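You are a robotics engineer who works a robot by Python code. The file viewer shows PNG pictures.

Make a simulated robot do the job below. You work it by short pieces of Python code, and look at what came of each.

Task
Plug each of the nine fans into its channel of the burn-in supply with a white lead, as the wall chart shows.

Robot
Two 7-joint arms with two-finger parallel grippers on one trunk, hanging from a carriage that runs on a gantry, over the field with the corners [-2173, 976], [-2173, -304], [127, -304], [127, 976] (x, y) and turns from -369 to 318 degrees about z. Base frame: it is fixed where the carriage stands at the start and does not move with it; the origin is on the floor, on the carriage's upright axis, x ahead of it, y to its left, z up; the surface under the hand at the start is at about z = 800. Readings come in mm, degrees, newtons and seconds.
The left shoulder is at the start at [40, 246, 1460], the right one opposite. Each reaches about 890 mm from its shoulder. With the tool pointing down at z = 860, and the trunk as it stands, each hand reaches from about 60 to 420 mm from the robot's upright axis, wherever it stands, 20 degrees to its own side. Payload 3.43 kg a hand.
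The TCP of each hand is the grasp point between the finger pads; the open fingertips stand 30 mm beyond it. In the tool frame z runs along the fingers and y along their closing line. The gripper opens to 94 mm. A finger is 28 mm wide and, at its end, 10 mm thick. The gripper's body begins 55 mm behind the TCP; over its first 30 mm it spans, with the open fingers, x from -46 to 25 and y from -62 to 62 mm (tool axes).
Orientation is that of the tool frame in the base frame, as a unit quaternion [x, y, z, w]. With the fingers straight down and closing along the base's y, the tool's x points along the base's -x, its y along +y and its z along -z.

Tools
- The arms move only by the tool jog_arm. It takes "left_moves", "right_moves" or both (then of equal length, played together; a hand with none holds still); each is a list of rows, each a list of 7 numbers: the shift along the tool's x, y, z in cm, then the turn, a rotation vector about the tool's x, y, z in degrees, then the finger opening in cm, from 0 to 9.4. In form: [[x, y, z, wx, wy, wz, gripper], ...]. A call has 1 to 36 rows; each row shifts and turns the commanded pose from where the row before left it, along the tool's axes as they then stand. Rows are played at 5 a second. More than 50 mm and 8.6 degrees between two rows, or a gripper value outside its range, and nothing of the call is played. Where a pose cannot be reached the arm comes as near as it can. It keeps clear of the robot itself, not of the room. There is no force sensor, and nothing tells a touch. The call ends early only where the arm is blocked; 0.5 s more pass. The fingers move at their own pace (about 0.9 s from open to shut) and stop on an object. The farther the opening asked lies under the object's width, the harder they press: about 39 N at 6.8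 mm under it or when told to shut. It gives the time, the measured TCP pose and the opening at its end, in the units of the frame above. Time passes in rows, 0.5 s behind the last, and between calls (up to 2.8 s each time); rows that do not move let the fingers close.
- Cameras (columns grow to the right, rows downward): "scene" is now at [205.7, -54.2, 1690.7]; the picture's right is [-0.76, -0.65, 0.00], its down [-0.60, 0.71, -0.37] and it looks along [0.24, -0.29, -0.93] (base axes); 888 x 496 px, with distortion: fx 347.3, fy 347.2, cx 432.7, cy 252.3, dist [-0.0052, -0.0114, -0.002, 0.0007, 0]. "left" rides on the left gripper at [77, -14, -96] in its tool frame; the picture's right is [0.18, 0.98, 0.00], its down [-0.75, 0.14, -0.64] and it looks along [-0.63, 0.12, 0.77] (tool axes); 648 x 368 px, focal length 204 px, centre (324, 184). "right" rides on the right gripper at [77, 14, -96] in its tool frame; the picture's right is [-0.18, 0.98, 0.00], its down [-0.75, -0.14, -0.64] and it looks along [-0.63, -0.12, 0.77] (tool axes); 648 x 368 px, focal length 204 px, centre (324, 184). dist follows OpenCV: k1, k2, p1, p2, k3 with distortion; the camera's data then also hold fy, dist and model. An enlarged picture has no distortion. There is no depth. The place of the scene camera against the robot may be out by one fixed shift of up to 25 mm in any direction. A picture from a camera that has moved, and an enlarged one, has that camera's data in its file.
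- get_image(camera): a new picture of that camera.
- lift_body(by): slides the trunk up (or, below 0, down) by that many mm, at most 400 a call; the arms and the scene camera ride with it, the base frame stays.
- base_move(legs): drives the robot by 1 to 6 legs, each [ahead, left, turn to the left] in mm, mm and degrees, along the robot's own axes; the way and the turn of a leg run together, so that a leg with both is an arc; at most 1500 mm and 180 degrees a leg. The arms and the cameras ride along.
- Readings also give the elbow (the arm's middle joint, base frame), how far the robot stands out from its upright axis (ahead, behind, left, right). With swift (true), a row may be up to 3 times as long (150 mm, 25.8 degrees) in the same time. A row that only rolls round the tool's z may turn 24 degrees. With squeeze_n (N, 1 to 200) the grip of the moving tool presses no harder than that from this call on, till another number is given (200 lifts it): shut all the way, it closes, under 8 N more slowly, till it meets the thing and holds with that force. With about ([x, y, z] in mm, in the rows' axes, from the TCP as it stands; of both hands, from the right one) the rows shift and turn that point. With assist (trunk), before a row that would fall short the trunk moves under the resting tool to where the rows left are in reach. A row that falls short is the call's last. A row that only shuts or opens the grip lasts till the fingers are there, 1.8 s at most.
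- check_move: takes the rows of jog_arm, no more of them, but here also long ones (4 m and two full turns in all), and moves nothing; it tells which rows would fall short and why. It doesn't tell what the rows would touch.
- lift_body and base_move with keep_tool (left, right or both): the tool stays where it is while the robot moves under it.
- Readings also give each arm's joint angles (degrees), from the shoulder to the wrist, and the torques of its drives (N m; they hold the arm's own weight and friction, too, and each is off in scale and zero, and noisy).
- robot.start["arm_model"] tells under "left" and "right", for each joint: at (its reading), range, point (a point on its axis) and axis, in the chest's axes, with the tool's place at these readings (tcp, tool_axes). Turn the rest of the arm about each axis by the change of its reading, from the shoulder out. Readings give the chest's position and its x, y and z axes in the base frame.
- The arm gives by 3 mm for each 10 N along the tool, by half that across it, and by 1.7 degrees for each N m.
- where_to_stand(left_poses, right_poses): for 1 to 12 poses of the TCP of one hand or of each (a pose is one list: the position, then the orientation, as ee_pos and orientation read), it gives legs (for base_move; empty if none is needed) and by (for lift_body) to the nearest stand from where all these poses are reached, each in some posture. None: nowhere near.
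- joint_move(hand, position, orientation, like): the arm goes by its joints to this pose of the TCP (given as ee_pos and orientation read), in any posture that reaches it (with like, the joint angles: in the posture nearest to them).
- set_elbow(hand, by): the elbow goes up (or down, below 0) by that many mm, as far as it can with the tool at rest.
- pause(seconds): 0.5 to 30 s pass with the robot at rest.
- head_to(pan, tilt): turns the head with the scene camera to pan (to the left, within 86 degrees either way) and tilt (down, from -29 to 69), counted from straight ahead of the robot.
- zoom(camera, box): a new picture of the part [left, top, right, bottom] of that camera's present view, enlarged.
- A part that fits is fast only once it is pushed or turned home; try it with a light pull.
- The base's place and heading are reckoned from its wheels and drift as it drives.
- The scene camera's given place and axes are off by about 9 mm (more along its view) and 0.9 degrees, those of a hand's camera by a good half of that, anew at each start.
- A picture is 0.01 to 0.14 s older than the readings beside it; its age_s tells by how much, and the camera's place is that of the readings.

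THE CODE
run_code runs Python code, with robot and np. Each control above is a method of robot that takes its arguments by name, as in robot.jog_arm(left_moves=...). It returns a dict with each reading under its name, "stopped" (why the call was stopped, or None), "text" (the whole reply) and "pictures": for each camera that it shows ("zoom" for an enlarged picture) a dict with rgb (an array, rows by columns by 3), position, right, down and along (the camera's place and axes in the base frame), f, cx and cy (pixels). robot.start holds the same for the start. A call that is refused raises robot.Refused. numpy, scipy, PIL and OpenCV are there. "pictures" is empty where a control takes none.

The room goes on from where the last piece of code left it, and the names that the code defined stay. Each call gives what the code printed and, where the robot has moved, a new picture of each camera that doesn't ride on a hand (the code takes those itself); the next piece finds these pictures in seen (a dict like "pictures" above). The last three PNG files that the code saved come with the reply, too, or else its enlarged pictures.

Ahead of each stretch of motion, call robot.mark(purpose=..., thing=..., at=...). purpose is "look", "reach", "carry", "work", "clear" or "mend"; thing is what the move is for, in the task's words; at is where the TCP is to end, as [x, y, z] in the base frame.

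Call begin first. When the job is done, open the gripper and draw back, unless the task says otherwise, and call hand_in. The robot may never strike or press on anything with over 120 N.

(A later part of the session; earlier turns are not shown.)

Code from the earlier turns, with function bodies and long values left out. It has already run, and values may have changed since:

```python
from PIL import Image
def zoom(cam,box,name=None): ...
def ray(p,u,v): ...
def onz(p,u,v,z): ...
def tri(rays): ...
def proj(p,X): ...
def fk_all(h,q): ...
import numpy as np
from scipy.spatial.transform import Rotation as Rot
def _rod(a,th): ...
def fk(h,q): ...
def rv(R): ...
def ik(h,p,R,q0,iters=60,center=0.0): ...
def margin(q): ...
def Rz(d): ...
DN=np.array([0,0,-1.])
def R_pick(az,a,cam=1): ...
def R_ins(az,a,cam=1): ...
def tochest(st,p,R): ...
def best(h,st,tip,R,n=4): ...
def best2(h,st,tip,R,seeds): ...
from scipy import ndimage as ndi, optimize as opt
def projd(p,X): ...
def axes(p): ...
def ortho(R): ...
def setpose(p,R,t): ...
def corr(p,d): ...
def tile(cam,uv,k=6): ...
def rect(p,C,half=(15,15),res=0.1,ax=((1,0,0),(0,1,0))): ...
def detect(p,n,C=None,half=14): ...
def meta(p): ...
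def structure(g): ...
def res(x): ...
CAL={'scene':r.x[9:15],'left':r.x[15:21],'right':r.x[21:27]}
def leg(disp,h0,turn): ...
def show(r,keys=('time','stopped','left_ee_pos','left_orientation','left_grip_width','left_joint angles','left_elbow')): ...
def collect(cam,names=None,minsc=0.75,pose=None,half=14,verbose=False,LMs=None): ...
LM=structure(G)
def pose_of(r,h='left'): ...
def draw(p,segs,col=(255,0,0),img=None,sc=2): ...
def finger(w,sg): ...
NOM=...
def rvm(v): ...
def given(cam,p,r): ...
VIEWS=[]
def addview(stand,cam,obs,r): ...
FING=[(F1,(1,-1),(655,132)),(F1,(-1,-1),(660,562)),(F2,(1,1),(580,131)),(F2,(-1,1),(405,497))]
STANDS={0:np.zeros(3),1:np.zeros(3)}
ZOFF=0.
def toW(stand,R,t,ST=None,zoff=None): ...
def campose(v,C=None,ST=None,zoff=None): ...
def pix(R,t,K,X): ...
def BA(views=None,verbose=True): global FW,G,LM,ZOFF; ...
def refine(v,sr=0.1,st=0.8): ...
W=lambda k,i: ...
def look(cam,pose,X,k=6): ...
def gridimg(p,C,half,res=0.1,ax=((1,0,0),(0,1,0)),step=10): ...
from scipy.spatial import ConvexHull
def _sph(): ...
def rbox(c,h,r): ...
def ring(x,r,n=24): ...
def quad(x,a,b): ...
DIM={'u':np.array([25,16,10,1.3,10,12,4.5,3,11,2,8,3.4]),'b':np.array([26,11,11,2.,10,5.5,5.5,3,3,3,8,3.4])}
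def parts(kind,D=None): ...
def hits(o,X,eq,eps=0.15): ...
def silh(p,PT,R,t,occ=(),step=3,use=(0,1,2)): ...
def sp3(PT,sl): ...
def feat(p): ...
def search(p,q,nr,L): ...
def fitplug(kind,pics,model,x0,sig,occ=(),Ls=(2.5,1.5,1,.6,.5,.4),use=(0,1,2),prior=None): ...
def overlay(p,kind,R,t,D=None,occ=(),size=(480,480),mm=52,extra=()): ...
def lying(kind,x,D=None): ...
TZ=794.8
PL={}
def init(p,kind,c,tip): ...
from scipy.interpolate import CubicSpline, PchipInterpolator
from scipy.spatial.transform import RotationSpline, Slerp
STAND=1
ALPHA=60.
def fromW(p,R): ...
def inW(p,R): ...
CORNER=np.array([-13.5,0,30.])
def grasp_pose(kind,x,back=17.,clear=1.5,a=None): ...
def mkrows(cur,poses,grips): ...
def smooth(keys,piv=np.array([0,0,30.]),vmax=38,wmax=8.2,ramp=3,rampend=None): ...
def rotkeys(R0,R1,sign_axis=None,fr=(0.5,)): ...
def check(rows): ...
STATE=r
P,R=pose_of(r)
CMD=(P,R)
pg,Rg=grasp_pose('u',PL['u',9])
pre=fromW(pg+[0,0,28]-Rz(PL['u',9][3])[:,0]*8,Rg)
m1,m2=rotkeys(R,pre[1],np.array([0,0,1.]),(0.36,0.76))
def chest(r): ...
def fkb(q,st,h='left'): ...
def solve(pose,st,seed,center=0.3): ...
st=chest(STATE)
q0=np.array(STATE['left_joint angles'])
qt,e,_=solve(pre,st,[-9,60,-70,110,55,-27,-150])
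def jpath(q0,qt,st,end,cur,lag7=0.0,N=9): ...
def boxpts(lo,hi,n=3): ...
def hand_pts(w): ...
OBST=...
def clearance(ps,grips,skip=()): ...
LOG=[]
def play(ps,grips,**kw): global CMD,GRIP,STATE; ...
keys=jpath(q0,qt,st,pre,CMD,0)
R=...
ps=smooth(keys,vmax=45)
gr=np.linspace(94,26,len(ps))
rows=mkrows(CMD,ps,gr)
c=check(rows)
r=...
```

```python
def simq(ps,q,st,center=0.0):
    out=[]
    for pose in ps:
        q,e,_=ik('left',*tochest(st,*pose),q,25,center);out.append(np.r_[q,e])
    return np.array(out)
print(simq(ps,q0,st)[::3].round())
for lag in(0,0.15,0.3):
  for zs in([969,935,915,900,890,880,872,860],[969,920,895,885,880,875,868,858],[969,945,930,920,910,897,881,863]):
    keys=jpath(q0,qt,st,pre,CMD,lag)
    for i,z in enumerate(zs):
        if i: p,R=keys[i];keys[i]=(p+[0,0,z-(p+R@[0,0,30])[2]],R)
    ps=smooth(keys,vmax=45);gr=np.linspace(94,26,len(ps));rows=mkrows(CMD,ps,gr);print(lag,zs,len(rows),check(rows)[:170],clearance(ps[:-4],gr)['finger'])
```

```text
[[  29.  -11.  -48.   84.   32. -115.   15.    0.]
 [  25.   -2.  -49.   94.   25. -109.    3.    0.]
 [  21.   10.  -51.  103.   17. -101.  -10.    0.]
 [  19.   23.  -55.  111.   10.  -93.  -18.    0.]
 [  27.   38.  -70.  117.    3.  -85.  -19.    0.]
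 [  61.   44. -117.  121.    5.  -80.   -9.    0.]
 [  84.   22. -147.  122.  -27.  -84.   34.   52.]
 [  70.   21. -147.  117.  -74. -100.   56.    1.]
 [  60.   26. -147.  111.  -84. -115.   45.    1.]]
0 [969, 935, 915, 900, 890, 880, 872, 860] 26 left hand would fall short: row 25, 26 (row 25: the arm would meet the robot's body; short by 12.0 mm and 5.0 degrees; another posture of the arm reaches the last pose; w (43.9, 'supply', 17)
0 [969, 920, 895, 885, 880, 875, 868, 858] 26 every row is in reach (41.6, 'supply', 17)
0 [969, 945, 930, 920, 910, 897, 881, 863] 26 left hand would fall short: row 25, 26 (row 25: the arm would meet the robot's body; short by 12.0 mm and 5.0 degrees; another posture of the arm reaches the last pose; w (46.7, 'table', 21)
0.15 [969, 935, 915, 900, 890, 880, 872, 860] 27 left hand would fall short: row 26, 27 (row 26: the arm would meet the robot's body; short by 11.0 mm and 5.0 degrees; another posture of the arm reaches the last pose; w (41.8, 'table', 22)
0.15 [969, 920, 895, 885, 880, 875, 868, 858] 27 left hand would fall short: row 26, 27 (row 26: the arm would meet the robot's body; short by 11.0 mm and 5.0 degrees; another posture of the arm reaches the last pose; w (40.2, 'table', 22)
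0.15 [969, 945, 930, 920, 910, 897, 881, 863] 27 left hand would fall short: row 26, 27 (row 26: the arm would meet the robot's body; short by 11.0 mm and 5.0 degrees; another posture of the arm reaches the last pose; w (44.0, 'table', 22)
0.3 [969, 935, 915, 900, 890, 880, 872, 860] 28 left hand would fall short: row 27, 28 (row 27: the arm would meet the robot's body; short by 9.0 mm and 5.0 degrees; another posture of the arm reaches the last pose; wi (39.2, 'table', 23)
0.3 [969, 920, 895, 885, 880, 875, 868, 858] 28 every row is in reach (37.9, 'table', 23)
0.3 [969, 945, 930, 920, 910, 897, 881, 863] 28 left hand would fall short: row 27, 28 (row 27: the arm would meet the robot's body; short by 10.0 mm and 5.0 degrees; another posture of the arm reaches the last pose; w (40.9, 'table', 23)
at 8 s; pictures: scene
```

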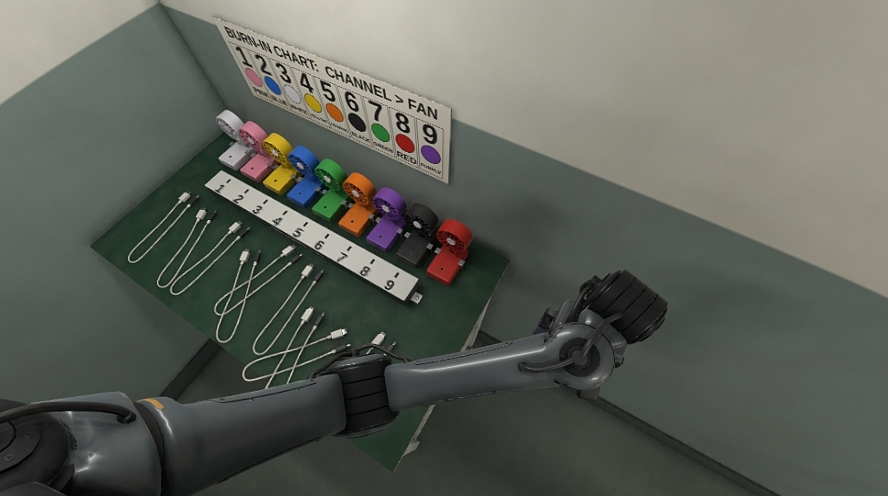

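```python
hi=(pre[0]+[0,15,75],pre[1])
qh,e,_=solve(hi,st,qt);print(qh,e)
kk=jpath(q0,qh,st,hi,CMD,0,15);print(clearance(kk,[94]*len(kk)))
robot.mark(purpose='reach',thing='USB plug of the white lead for channel 9',at=fromW(pg,Rg)[0].tolist())
r=robot.joint_move(hand='left',position=hi[0].tolist(),orientation=Rot.from_matrix(hi[1]).as_quat().tolist(),like=qh.tolist());STATE=r;print(r['text']);CMD=hi
P,R=pose_of(r);print(P-hi[0],np.degrees(rv(R@hi[1].T)))
def hand_img(name='a.png'):
    Image.fromarray(robot.get_image(camera='left')['pictures']['left']['rgb']).resize((1296,736),Image.LANCZOS).save(name)
hand_img()
vl=addview(STAND,'left',collect('left',verbose=True),STATE);vs=addview(STAND,'scene',collect('scene'),STATE);BA();hand_img()
```

```text
[ -17.5    62.22  -69.64  129.48   63.27  -21.81 -154.68] 0.0014993173660888437
{'finger': (3.6, 'table', 8), 'body': (52.4, 'table', 10), 'cam': (110.6, 'table', 7)}
time: 12.7
left_ee_pos: [-1.4, -266.9, 929.2]
left_orientation: [-0.577, 0.646, -0.333, -0.372]
left_grip_width: 93.7
left_joint angles: [-17.0, 62.3, -70.1, 129.4, 63.4, -22.0, -154.5]
left_joint torques: [-0.4, 9.58, 2.81, 11.3, 0.98, 0.6, 0.3]
left_elbow: [280.4, 11.0, 1184.4]
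right_ee_pos: [-730.1, -326.0, 1049.2]
right_orientation: [0.71, 0.704, 0.001, -0.001]
right_grip_width: 94.2
right_joint angles: [-21.3, 98.2, 6.9, 117.0, -73.6, 0.2, 119.1]
right_joint torques: [10.79, 14.29, 8.27, -1.28, -0.39, -0.08, 0.0]
right_elbow: [-830.8, -76.6, 1397.3]
trunk travel left (down, up): [-513.0, 268.0]
robot x, y, heading: [-253.2, 11.5, -90.6]
stands out: [394.0, 94.0, 605.0, 655.0]
chest position: [-250.0, 10.3, 1359.6]
chest axes: [[-0.009, -1.0, 0.0], [1.0, -0.009, -0.0001], [0.0001, 0.0, 1.0]]
head pan, tilt: [29.9, 62.0]
[-1.26  0.02  1.22] [ 0.07 -0.06  0.19]
left c5 0.98 [ 5.88 13.48] [ 5.96 -4.09  0.  ] True
left c6 0.98 [ 5.87 13.52] [ 4.92 -4.06  0.  ] True
left f6 0.9 [6.61 0.04] [ 4.52 -5.08  0.  ] True
left c7 0.99 [ 5.77 13.44] [ 3.84 -4.05  0.  ] True
left f7 0.89 [6.61 0.05] [ 3.19 -5.05  0.  ] True
left c8 0.99 [ 5.77 13.44] [ 2.81 -4.06  0.  ] True
left f8 0.89 [6.6  0.06] [ 1.9  -5.04  0.  ] True
left c9 0.99 [ 5.74 13.41] [ 1.75 -4.04  0.  ] True
left f9 0.89 [6.58 0.06] [ 0.59 -5.03  0.  ] True
CAL {'scene': array([ 0.14, -1.48, -0.9 ,  1.65,  9.67,  0.15]), 'left': array([-0.56,  0.46,  0.02, -4.  ,  4.12,  2.96]), 'right': array([-0.73,  0.11,  0.8 ,  0.84,  5.84, -5.72]), 'shift': array([  2.34,  -0.53, -15.08])} 
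sd left [0.05 0.05 0.07 0.2  0.23 0.52] G [-72.94 -13.99] [0.05 0.07] zoff -2.64 0.64 FW 13.42 stands {0: array([-3.09, -2.39,  0.01]), 1: array([-1.66, -0.67, -0.  ])} [0.84 0.81 0.09 0.47 0.69 0.07] fing [ 0.63 -0.48  0.65  0.25  0.45 -1.19  0.58 -0.84]
  0 scene 18 rms px 0.14 [-0.03 -0.02  0.02  0.01  0.09 -0.46]
  0 left 6 rms px 0.09 [ 0.02  0.01 -0.02 -0.04 -0.13  0.11]
  0 right 10 rms px 0.06 [-0.02  0.    0.02  0.03  0.03  0.23]
  1 scene 18 rms px 0.14 [ 0.01  0.01 -0.01 -0.05  0.11  0.28]
  1 left 10 rms px 0.05 [-0.01 -0.02  0.   -0.3  -0.32  0.31]
  1 left 9 rms px 0.05 [-0.06 -0.01  0.02  0.39  0.32 -0.72]
  1 scene 4 rms px 0.12 [ 0.01 -0.   -0.02 -0.04 -0.11  0.12]
at 13 s; pictures: scene, a.png
```

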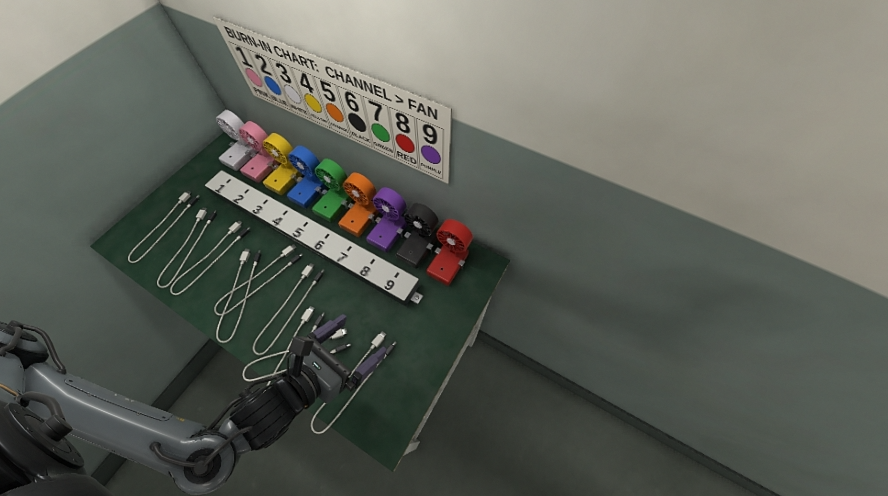

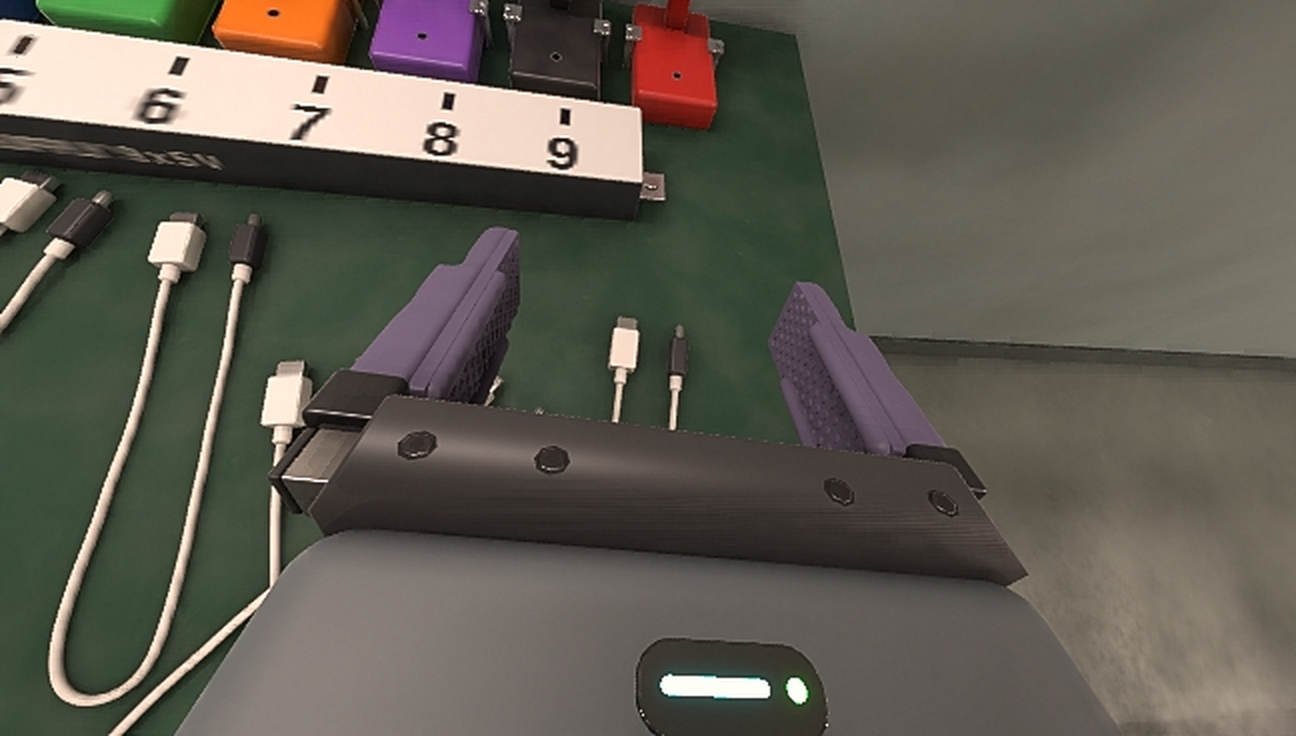

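```python
def handeye():
    d=CAL['left'];return NOM['left'][0]@rvm(d[:3]),NOM['left'][1]+NOM['left'][0]@d[3:]
def measure(scene=True,keep=True):
    """camera poses in W, and the tool pose in W by the hand camera"""
    M={}
    for cam in(['left','scene'] if scene else ['left']):
        full=robot.get_image(camera=cam)['pictures'][cam];R,t=given(cam,full,STATE)
        v=dict(stand=STAND,cam=cam,R=R,t=t,head=STATE['robot x, y, heading'][2],names=[])
        obs=collect(cam,pose=campose(v),half=10)
        if obs:
            v=addview(STAND,cam,obs,STATE)
            if not keep: VIEWS.pop()
        M[cam]=refine(v);M[cam+'_n']=(len(v['names']),round(v.get('rms',0),2))
    Rc,tc=handeye();R,t=M['left'];Rt=R@Rc.T;M['tool']=(t-Rt@tc,Rt)
    pc,Rcm=inW(*CMD);M['dp']=M['tool'][0]-pc;M['dR']=Rt@Rcm.T
    print('landmarks',M['left_n'],M.get('scene_n'),'tool - commanded',M['dp'],np.degrees(rv(M['dR'])))
    return M
def aim(pose,M): return fromW(pose[0]-M['dp'],M['dR'].T@pose[1])
def finger_occ(tool,w):
    p,R=tool;out=[]
    for sg in(1,-1):
        out.append(ConvexHull(np.array([[x,sg*y,z] for x in(-14.5,14.5) for y in(w/2-0.2,w/2+11) for z in(-55,30.8)])@R.T+p).equations)
        out.append(ConvexHull(np.array([[x,sg*y,z] for x in(-14.5,14.5) for y in(w/2-3,w/2+18) for z in(-55,12)])@R.T+p).equations)
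    out.append(ConvexHull(np.array([[x,y,z] for x in(-46,25) for y in(-62,62) for z in(-135,-55)])@R.T+p).equations)
    return out
def finger_lines(tool,w):
    p,R=tool;return [np.array([[-13.5,sg*w/2,5],[-13.5,sg*w/2,30],[13.5,sg*w/2,30],[13.5,sg*w/2,5]])@R.T+p for sg in(1,-1)]
M=measure(keep=False)
pl=[look('left',M['left'],PL['u',9][:3]+[0,12,0]),look('scene',M['scene'],PL['u',9][:3])]
x,sd,info=fitplug('u',pl,lambda x:lying('u',x),PL['u',9],[5,5,2,8],occ=finger_occ(M['tool'],94));print(x,sd,info);PL['u',9]=x
pg,Rg=grasp_pose('u',x)
tg=aim((pg+[0,0,18],Rg),M)
ps=smooth([CMD,tg],vmax=25,ramp=2,rampend=3);gr=np.linspace(94,27,len(ps)+1)[1:];gr[2:]=27
c=check(mkrows(CMD,ps,gr));print(len(ps),c,clearance(ps,gr))
if c.startswith('every'):
    play(ps,gr);M=measure()
    pl=[look('left',M['left'],x[:3]+[0,12,0],4),look('scene',M['scene'],x[:3])]
    x,sd,info=fitplug('u',pl,lambda x:lying('u',x),x,[5,5,2,8],occ=finger_occ(M['tool'],27));print(x,sd,info)
    Image.fromarray(np.hstack([overlay(p,'u',*lying('u',x),occ=finger_occ(M['tool'],27),size=(700,700),mm=75,extra=finger_lines(M['tool'],STATE['left_grip_width'])) for p in pl])).save('a.png')
    F4=zoom('left',[270,115,378,176]);Image.fromarray(draw(setpose(F4,*M['left']),finger_lines(M['tool'],STATE['left_grip_width']))).save('b.png')
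```

```text
landmarks (9, 0.05) (18, 0.16) tool - commanded [-0.44 -0.05 -0.22] [ 0.14 -0.08  0.13]
[  -7.46 -327.05  800.01  -96.44] [0.06 0.09 0.21 0.16] [(199, 0.95), (117, 0.88)]
5 every row is in reach {'finger': (19.7, 'table', 4), 'body': (33.8, 'table', 4), 'cam': (124.7, 'table', 4)}
t 14.1 stopped None err [-0.4   1.03  0.75] [-0.08 -0.19  0.17] grip 27.0 q [-12.8, 53.9, -69.0, 111.4, 55.8, -18.6, -145.2] elbow [252.4, 3.3, 1138.3] chest z 1359.6
landmarks (0, 0) (18, 0.16) tool - commanded [-0.04  0.91  1.06] [ 0.03 -0.24  0.15]
[  -7.63 -326.52  800.41  -96.53] [0.07 0.14 0.24 0.18] [(150, 0.92), (60, 0.68)]
at 14 s; pictures: scene, a.png, b.png
```

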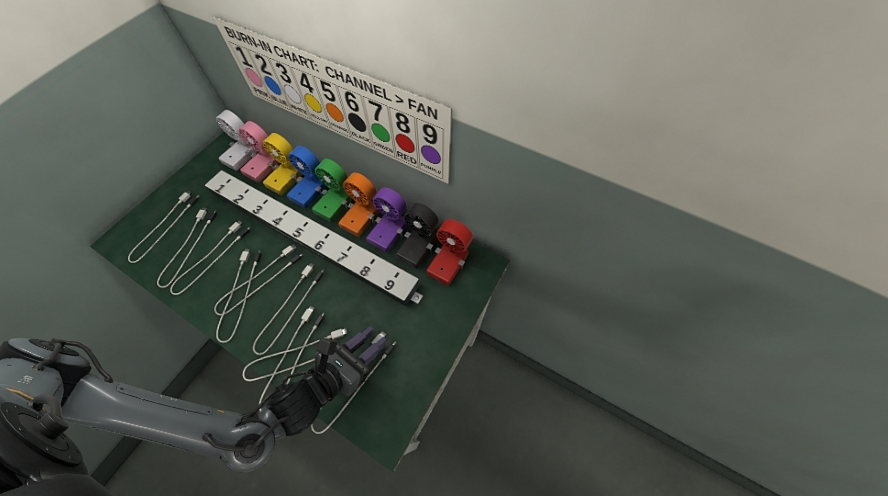

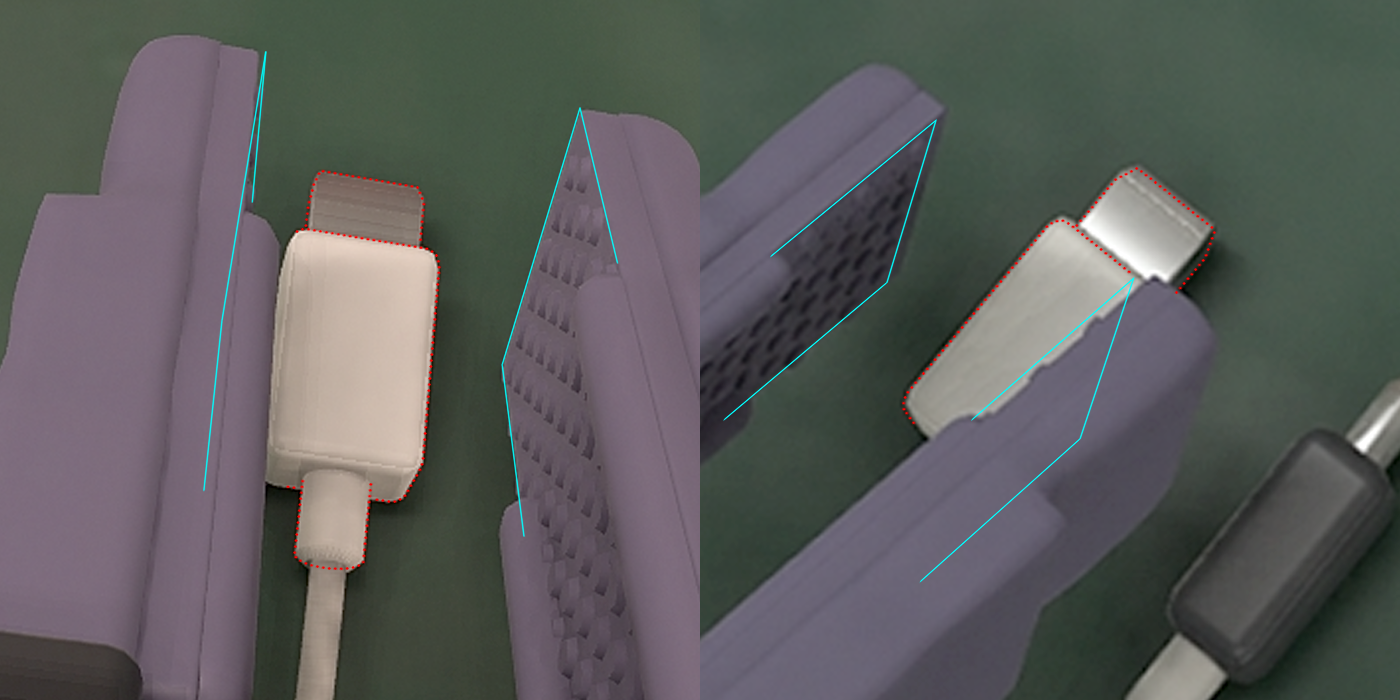

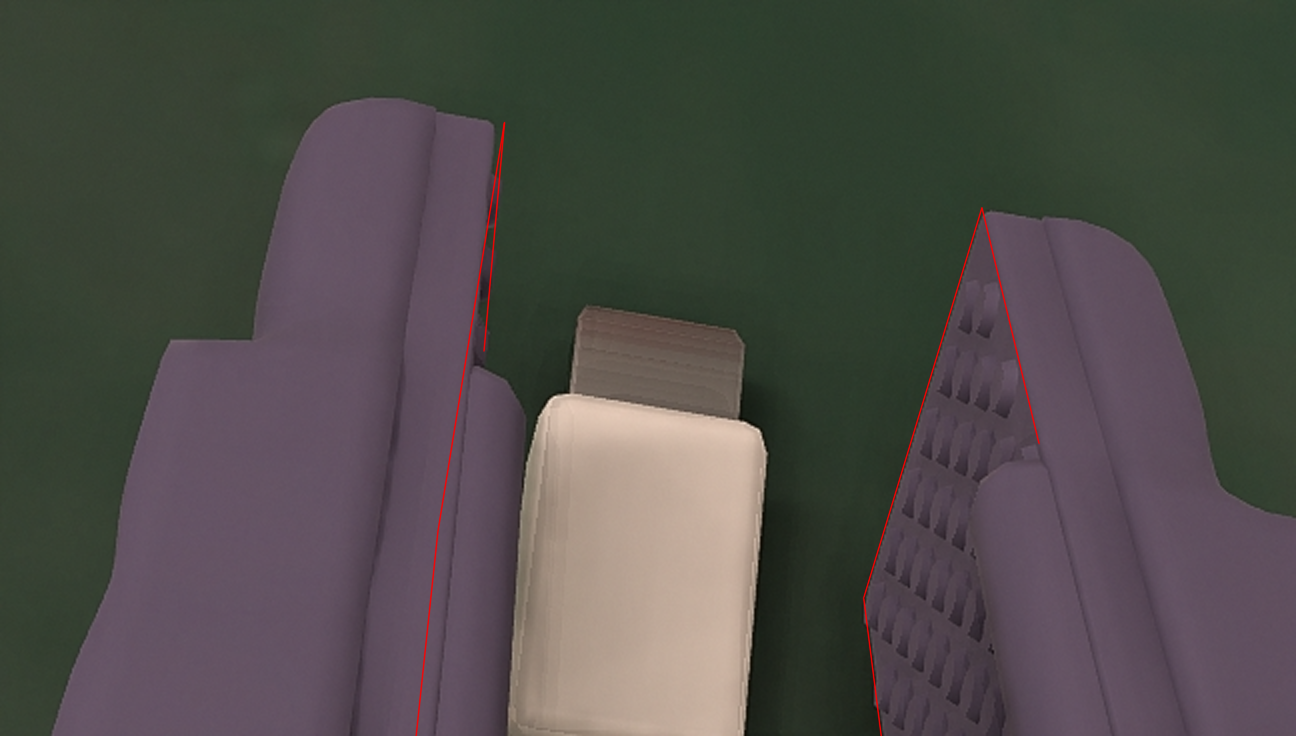

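```python
FING2=[(F,s_,uv,94.) for F,s_,uv in FING]+[(F4,(1,-1),(495,122),27.),(F4,(1,1),(984,210),27.),(F4,(-1,1),(864,606),27.)]
def fres(x):
    Rc=NOM['left'][0]@rvm(CAL['left'][:3]+x[5:8]);tc=NOM['left'][1]+NOM['left'][0]@x[:3]
    return np.r_[np.concatenate([(pix(Rc,tc,np.array([F['f'],F['cx'],F['cy']]),np.array([sx*x[3],sy*(w+x[4])/2,30.]))-((np.array(uv)+.5)/2-.5))/2 for F,(sx,sy),uv,w in FING2]),x[5:8]/0.07]
r=opt.least_squares(fres,np.r_[CAL['left'][3:],13.5,0,0,0,0]);print(r.x,r.fun*2,np.sqrt(np.diag(np.linalg.inv(r.jac.T@r.jac))),CAL['left'])
# fingertip corners by the scene camera against the hand camera
ps_=pl[1];k=700/(75*ps_['f']/((x[:3]-ps_['position'])@ps_['along']));c=proj(ps_,x[:3]+Rz(x[3])@[-11,0,0])
uvs=lambda u,v:((u-700-350)/k+c[0],(v-350)/k+c[1])
F4w=setpose(F4,*M['left'])
for a,b in(((495,122),(945,110)),((984,210),(1146,277))):
    X,e=tri([ray(F4w,a[0]/2,a[1]/2),ray(ps_,*uvs(*b))]);print(X,e,M['tool'][1].T@(X-M['tool'][0]))
xh,sd,info=fitplug('u',pl[:1],lambda x:lying('u',x),x,[5,5,3,8],occ=finger_occ(M['tool'],27));print('hand only',xh,sd,PL['u',9])
```

```text
[-3.9   4.23  1.65 13.63  0.86  0.   -0.   -0.02] [-0.54 -0.17 -0.43  1.8  -0.27 -0.57 -0.63  0.81  0.64  0.54  0.3   0.25  0.92 -2.76  0.08 -0.04 -0.54] [0.21 0.25 0.79 0.13 0.4  0.07 0.07 0.06] [-0.56  0.46  0.02 -4.    4.12  2.96]
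[   7.09 -325.7   836.85] [0.12691968115219943, 0.12691968115226057] [ 12.36 -13.99  32.42]
[ -20.75 -322.02  837.4 ] [0.040676717853705906, 0.04067671785371147] [12.63 14.09 31.64]
hand only [  -7.53 -326.28  800.82  -96.52] [0.14 0.29 0.54 0.19] [  -7.46 -327.05  800.01  -96.44]
at 14 s; pictures: none, as the robot has not moved
```

```python
import inspect
HE=np.r_[CAL['left'][:3],-3.9,4.23,1.65]
def handeye():
    d=HE;return NOM['left'][0]@rvm(d[:3]),NOM['left'][1]+NOM['left'][0]@d[3:]
CAL['left']=HE.copy()
def grasp_pose(kind,x,back=17.,clear=1.5,a=None):
    R=R_pick(x[3],a or ALPHA);u=Rz(x[3])[:,0];Pc=np.array([x[0],x[1],x[2]-DIM[kind][2]/2+clear])-back*u
    return Pc-R@CORNER,R
M=measure(keep=False)
p1=look('left',M['left'],x[:3]+[0,12,0],4)
xh,sd,info=fitplug('u',[p1],lambda x:lying('u',x),x,[5,5,3,8],occ=finger_occ(M['tool'],27));print(xh,sd,info)
tg=aim(grasp_pose('u',xh),M);print(tg[0]-CMD[0],tg[0]-fromW(*grasp_pose('u',PL['u',9]))[0])
ps=smooth([CMD,tg],vmax=10,ramp=1,rampend=2)
play(ps+[tg,tg],[27]*(len(ps)+1)+[0])
M=measure(keep=False)
pl=[look('left',M['left'],x[:3]+[0,12,0],4),look('scene',M['scene'],x[:3])]
def held(x0R,x0t):
    return lambda e:(x0R@rvm(e[3:6]),x0t+x0R@e[:3],None)
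md=held(Rz(x[3]),x[:3]);occ=finger_occ(M['tool'],STATE['left_grip_width'])
e,sd,info=fitplug('u',pl[:1],md,np.zeros(6),[3,3,3,1,2,2],occ=occ);print(e,sd,info)
Rp,tp,_=md(e);print('in tool',M['tool'][1].T@(tp-M['tool'][0]),M['tool'][1].T@Rp)
Image.fromarray(np.hstack([overlay(p,'u',Rp,tp,occ=occ,size=(700,700),mm=75,extra=finger_lines(M['tool'],STATE['left_grip_width'])) for p in pl])).save('a.png')
```

```text
landmarks (0, 0) (18, 0.16) tool - commanded [-0.04  0.91  1.06] [ 0.03 -0.24  0.15]
[  -7.44 -325.75  801.98  -96.52] [0.14 0.28 0.53 0.19] [(150, 0.94)]
[ -0.33   0.34 -17.59] [0.11 0.39 0.92]
t 15.8 stopped None err [0.93 0.3  0.54] [ 0.04 -0.08  0.12] grip 15.0 q [-12.4, 52.3, -69.0, 107.7, 54.5, -17.1, -143.2] elbow [245.1, 3.7, 1131.3] chest z 1359.6
landmarks (0, 0) (18, 0.14) tool - commanded [ 0.89 -0.02  0.96] [ 0.12 -0.05  0.05]
[-0.39  0.86  1.09 -0.05  0.12 -0.06] [0.62 0.2  0.94 0.86 0.76 0.25] [(81, 0.95)]
in tool [-2.03  0.12 42.56] [[ 0.5   0.    0.87]
 [-0.   -1.    0.  ]
 [ 0.87 -0.   -0.5 ]]
at 16 s; pictures: scene, a.png
```

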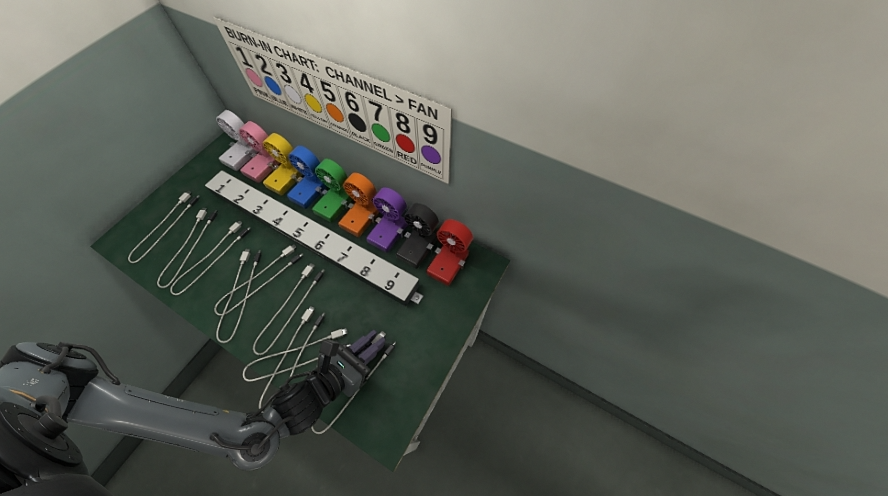

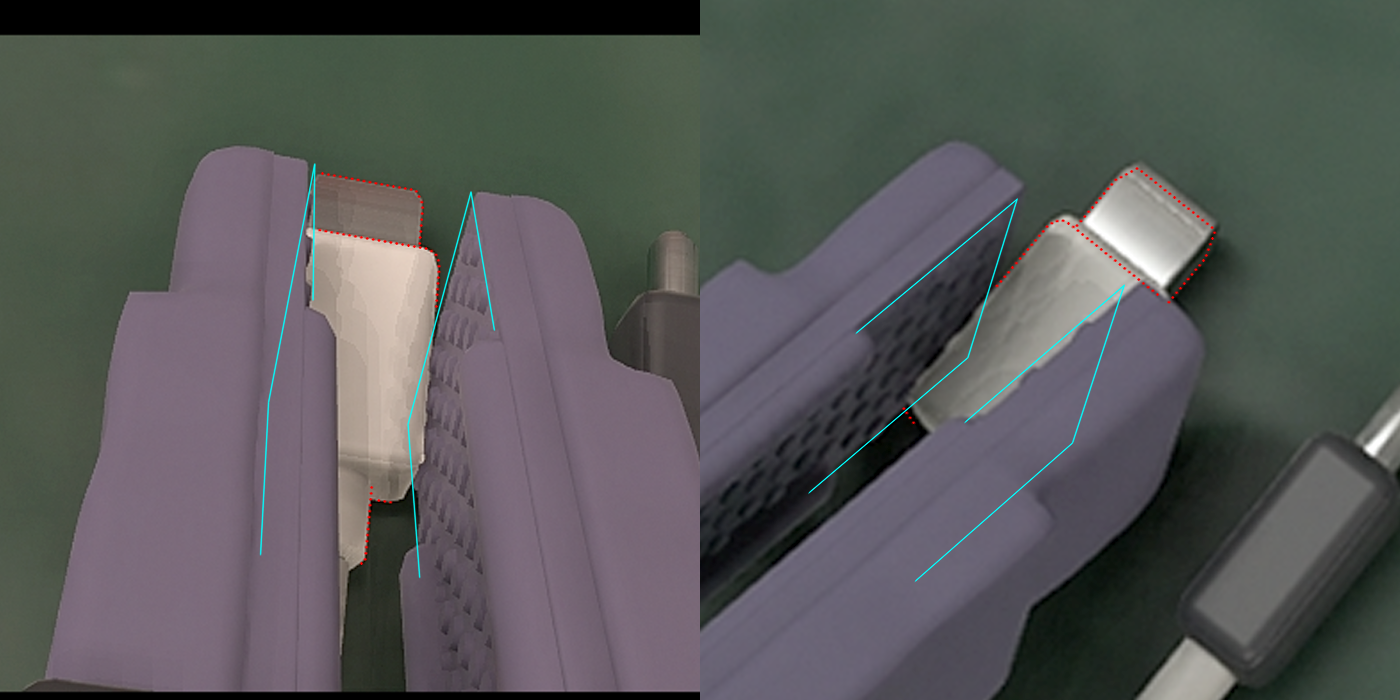

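```python
INH=(np.array([-1.8,0.05,42.65]),np.array([[0.5,0,np.sqrt(.75)],[0,-1,0],[np.sqrt(.75),0,-0.5]]))
def plug_up(az):
    """upright plug, tool pointing toward azimuth az"""
    n=-Rz(az)[:,0];return np.stack([DN,np.cross(n,DN),n],1)
def tool_for(t,Rp,inh=None):
    ti,Ri=inh or INH;R=Rp@Ri.T;return np.array(t)-R@ti,R
def carry_path(sock,az,h=17.,zmid=None,via=None,zl=22):
    end=fromW(*tool_for(LM[sock]+[0,0,h],plug_up(az)));piv=INH[0]
    A=CMD[0]+CMD[1]@piv;B=end[0]+end[1]@piv
    r1,r2,r3=rotkeys(CMD[1],end[1],np.array([0,0,-1.]),(0.06,0.55,0.985))
    zm=zmid or max(B[2]+36,888)
    X1=A+(B-A)*[0.03,0.03,0]+[0,0,zl];X2=A+(B-A)*0.5;X2[2]=zm;X3=B+(A-B)*0.04;X3[2]=B[2]+20
    if via is not None: X2=np.array(via,float)
    keys=[CMD]+[(X-R@piv,R) for X,R in((X1,r1),(X2,r2),(X3,r3))]+[end]
    return smooth(keys,piv=piv,vmax=30,wmax=8.3,ramp=2,rampend=3)
ps=carry_path('c9',180);c=check(mkrows(CMD,ps,[0]*len(ps)));print(len(ps),c,clearance(ps[2:],[16]*len(ps)))
print(simq(ps,np.array(STATE['left_joint angles']),chest(STATE))[::3].round())
if c.startswith('every'):
    robot.mark(purpose='carry',thing='USB plug of the white lead to channel 9',at=ps[-1][0].tolist())
    play(ps,0);hand_img('a.png');zoom('scene',[280,190,520,400],'b.png')
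```

```text
17 every row is in reach {'finger': (20.3, 'supply', 14), 'body': (48.0, 'head7', 14), 'cam': (71.3, 'supply', 14)}
[[ -13.   54.  -68.  112.   54.  -22. -142.    0.]
 [  -9.   61.  -60.  126.   38.  -47. -116.    0.]
 [   0.   64.  -38.  129.  -35.  -54.  -41.    0.]
 [  12.   57.  -29.  117.  -70.  -36.   -7.    0.]
 [  21.   51.  -27.   98.  -80.  -20.    4.    0.]
 [  28.   45.  -28.   77.  -84.  -10.    6.    0.]]
t 19.7 stopped None err [-2.05 -1.32 -0.98] [ 0.03 -0.2   0.11] grip 15.0 q [36.8, 52.0, -48.9, 77.6, -72.1, 1.7, 10.4] elbow [245.9, -188.5, 1190.5] chest z 1360.8
at 20 s; pictures: scene, a.png, b.png
```

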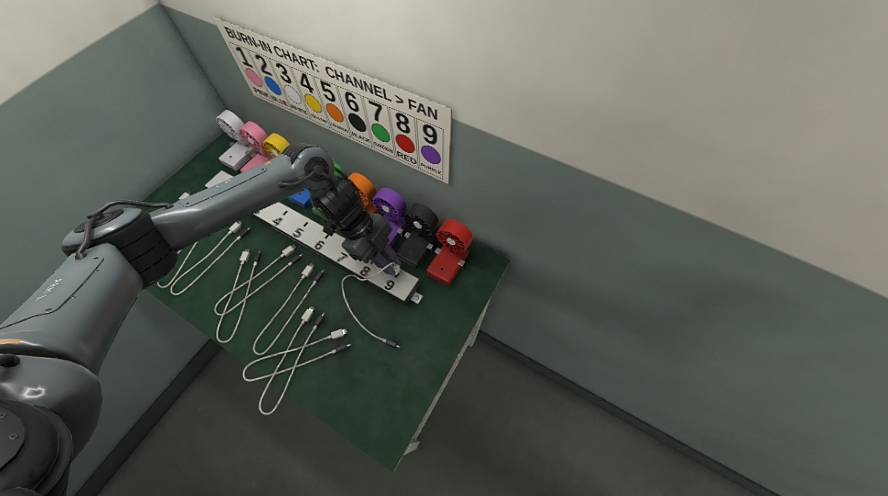

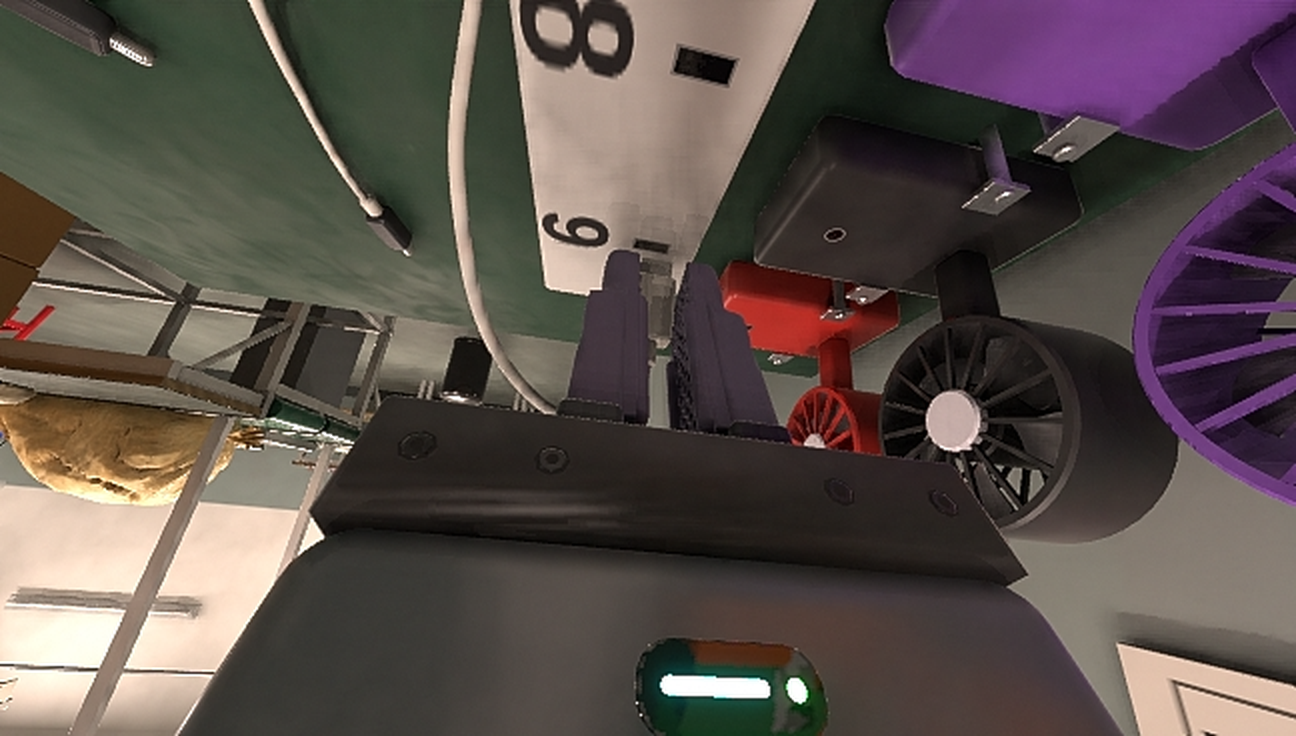

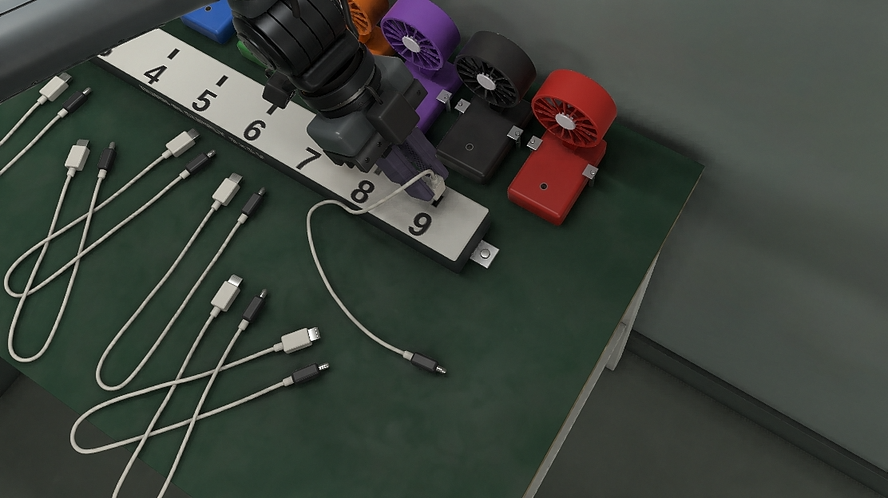

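```python
def sock_lines(n):
    C=LM[n]
    if n[0]=='c': return [C+np.array([[2.8,6.6,0],[-2.8,6.6,0],[-2.8,-6.6,0],[2.8,-6.6,0],[2.8,6.6,0]])]
    t=np.linspace(0,2*np.pi,25);return [C+3.15*np.c_[np.cos(t),np.sin(t),0*t]]
def survey(kind,sock,name='a.png',sig=(1.5,.3,1.5,.5,2,.5),Ls=(1.2,.8,.6,.5,.4),keep=True,mm=45,inh=None):
    M=measure(keep=keep);p,R=M['tool'];ti,Ri=inh or INH;t0=p+R@ti;R0=R@Ri
    pl=[look('left',M['left'],t0),look('scene',M['scene'],t0)];md=held(R0,t0);occ=finger_occ(M['tool'],STATE['left_grip_width']+.8)
    surf=ConvexHull(LM[sock]+np.array([[x,y,z] for x in(-30,30) for y in(-30,30) for z in(-20,0.1)])).equations
    e,sd,info=fitplug(kind,pl,md,np.zeros(6),sig,occ=occ+[surf],Ls=Ls);Rp,tp,_=md(e);tip=tp+Rp[:,0]*DIM[kind][4]
    print('fit',e,sd,info);print('tip - socket',tip-LM[sock],'face - socket',tp-LM[sock],'axis',Rp[:,0]*57.3,'width dir',Rp[:,1]*57.3)
    Image.fromarray(np.hstack([overlay(q,kind,Rp,tp+Rp[:,0]*0,occ=occ+[surf],size=(700,700),mm=mm+12,extra=sock_lines(sock)) for q in pl])).save(name)
    M.update(Rp=Rp,tp=tp,tip=tip,pl=pl,inh=(R.T@(tp-p),R.T@Rp),e=e);return M
M=survey('u','c9')
print(VIEWS[-2]['names'],VIEWS[-2].get('e'))
```

```text
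landmarks (3, 0.07) (6, 0.15) tool - commanded [ 0.09 -2.34 -1.84] [ 0.02 -0.15  0.09]
fit [-0.23 -0.07 -0.2   0.08  0.25 -0.17] [0.11 0.08 0.16 0.47 0.52 0.37] [(102, 0.77), (57, 0.68)]
tip - socket [-0.04 -2.46  6.03] face - socket [-0.02 -2.43 15.33] axis [ -0.11  -0.15 -57.3 ] width dir [-0.01 57.3  -0.15]
['c8', 'f8', 'c9'] [-0.02 -0.01 -0.03  1.46 -1.77 -1.85]
at 20 s; pictures: a.png
```

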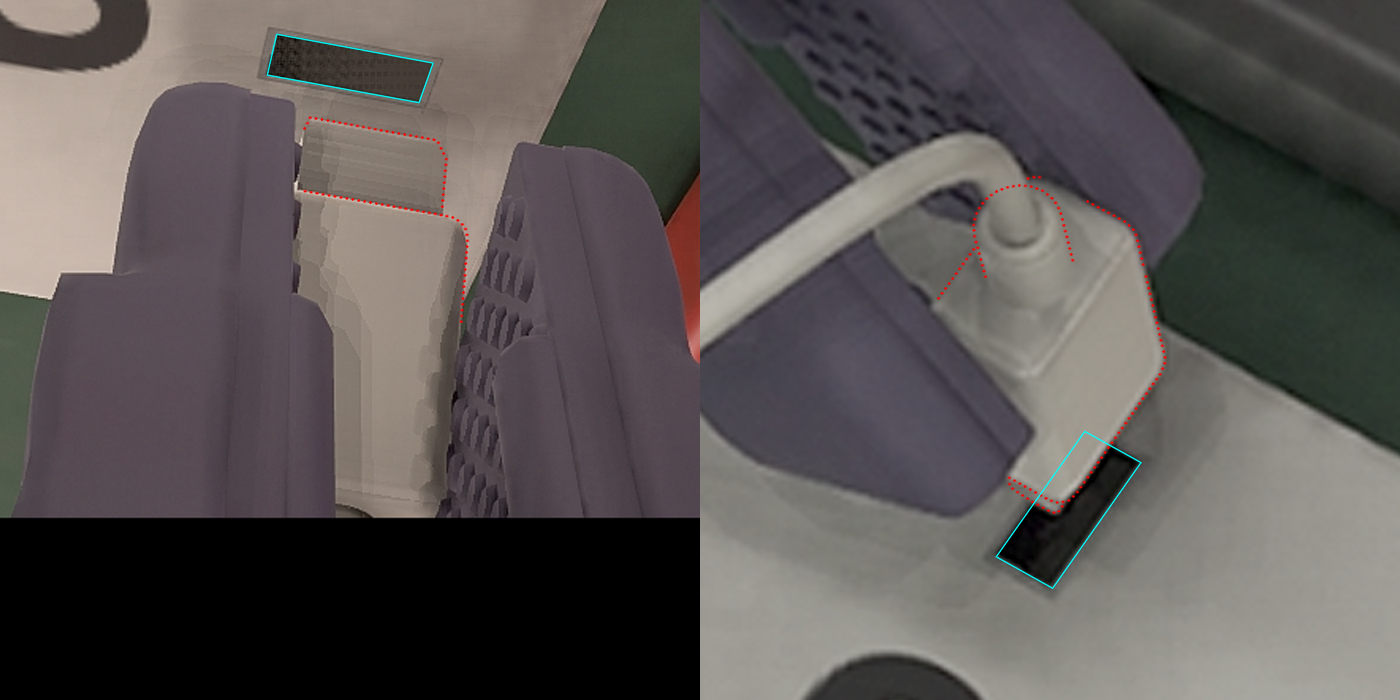

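```python
def shifted(d,dR=None,piv=None):
    Q=Rz(STANDS[STAND][2]);p,R=CMD
    if dR is None: return (p+Q.T@np.array(d,float),R)
    R2=Q.T@dR@Q@R;return (p+R@piv-R2@piv+Q.T@np.array(d,float),R2)
d=LM['c9']+[0,0,2.0]-M['tip'];tg=shifted(d)
robot.mark(purpose='work',thing='press the USB plug into channel 9',at=(tg[0]-[0,0,11.3]).tolist())
play([shifted(d*[.7,.7,.5]),tg],0);INH=M['inh'];M=survey('u','c9')
```

```text
t 20.4 stopped None err [-0.89 -0.18  0.36] [ 0.03 -0.2   0.11] grip 15.0 q [36.1, 52.2, -48.9, 77.8, -71.6, 1.6, 10.2] elbow [246.9, -185.7, 1192.4] chest z 1360.8
landmarks (2, 0.02) (6, 0.12) tool - commanded [ 0.43 -1.59 -1.65] [-0.01 -0.2   0.09]
fit [ 0.02  0.   -0.05  0.04  0.   -0.18] [0.1  0.07 0.14 0.46 0.42 0.34] [(104, 0.81), (58, 0.67)]
tip - socket [0.34 0.71 2.14] face - socket [ 0.35  0.77 11.44] axis [ -0.05  -0.36 -57.3 ] width dir [ 0.03 57.3  -0.36]
at 20 s; pictures: scene, a.png
```

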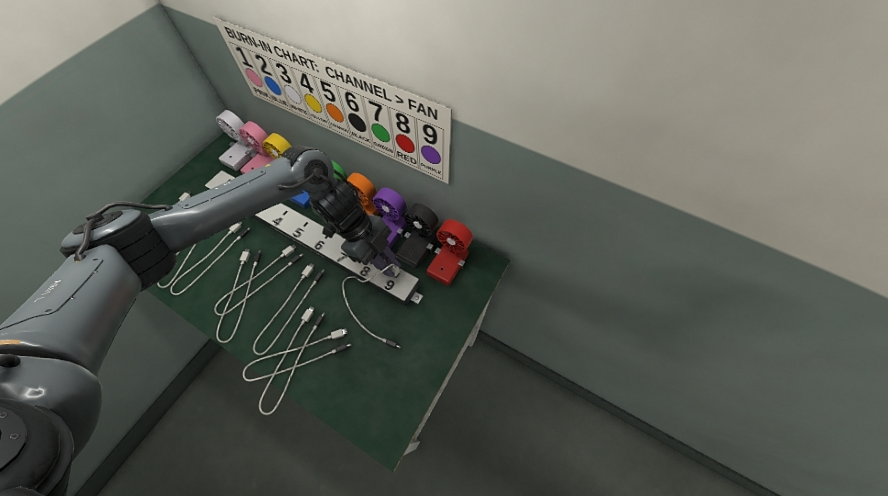

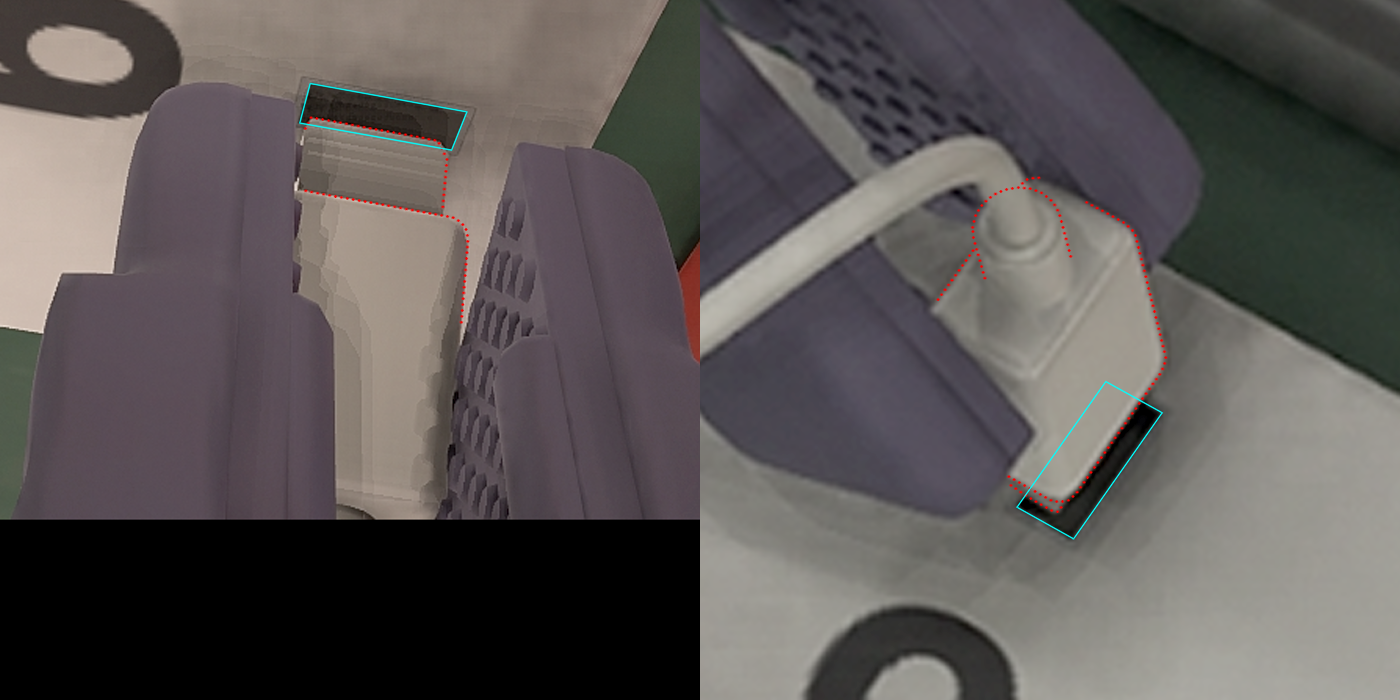

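```python
d=-(M['tip']-LM['c9']);h=(M['tp']-LM['c9'])[2];d[2]=0;d[1]*=0.85
ps=[shifted(d+[0,0,-z]) for z in(1.5,5,9,h+2,h+2)]
print(h);play(ps,0);M=survey('u','c9')
```

```text
11.444263418961668
t 21.5 stopped None err [-0.25  0.53  6.  ] [ 0.08  0.74 -0.14] grip 15.0 q [36.1, 51.3, -49.4, 75.5, -71.1, 2.7, 8.3] elbow [244.3, -189.4, 1188.7] chest z 1361.0
landmarks (2, 0.02) (7, 0.15) tool - commanded [ 1.19 -1.99  3.82] [ 0.09  0.73 -0.18]
fit [-0.    0.04  0.06  0.04 -0.62 -0.1 ] [0.1  0.09 0.19 0.47 0.71 0.39] [(62, 0.79), (53, 0.79)]
tip - socket [ 0.24 -0.06 -5.42] face - socket [ 0.3  -0.03  3.88] axis [ -0.36  -0.19 -57.3 ] width dir [ 0.29 57.3  -0.19]
at 22 s; pictures: scene, a.png
```

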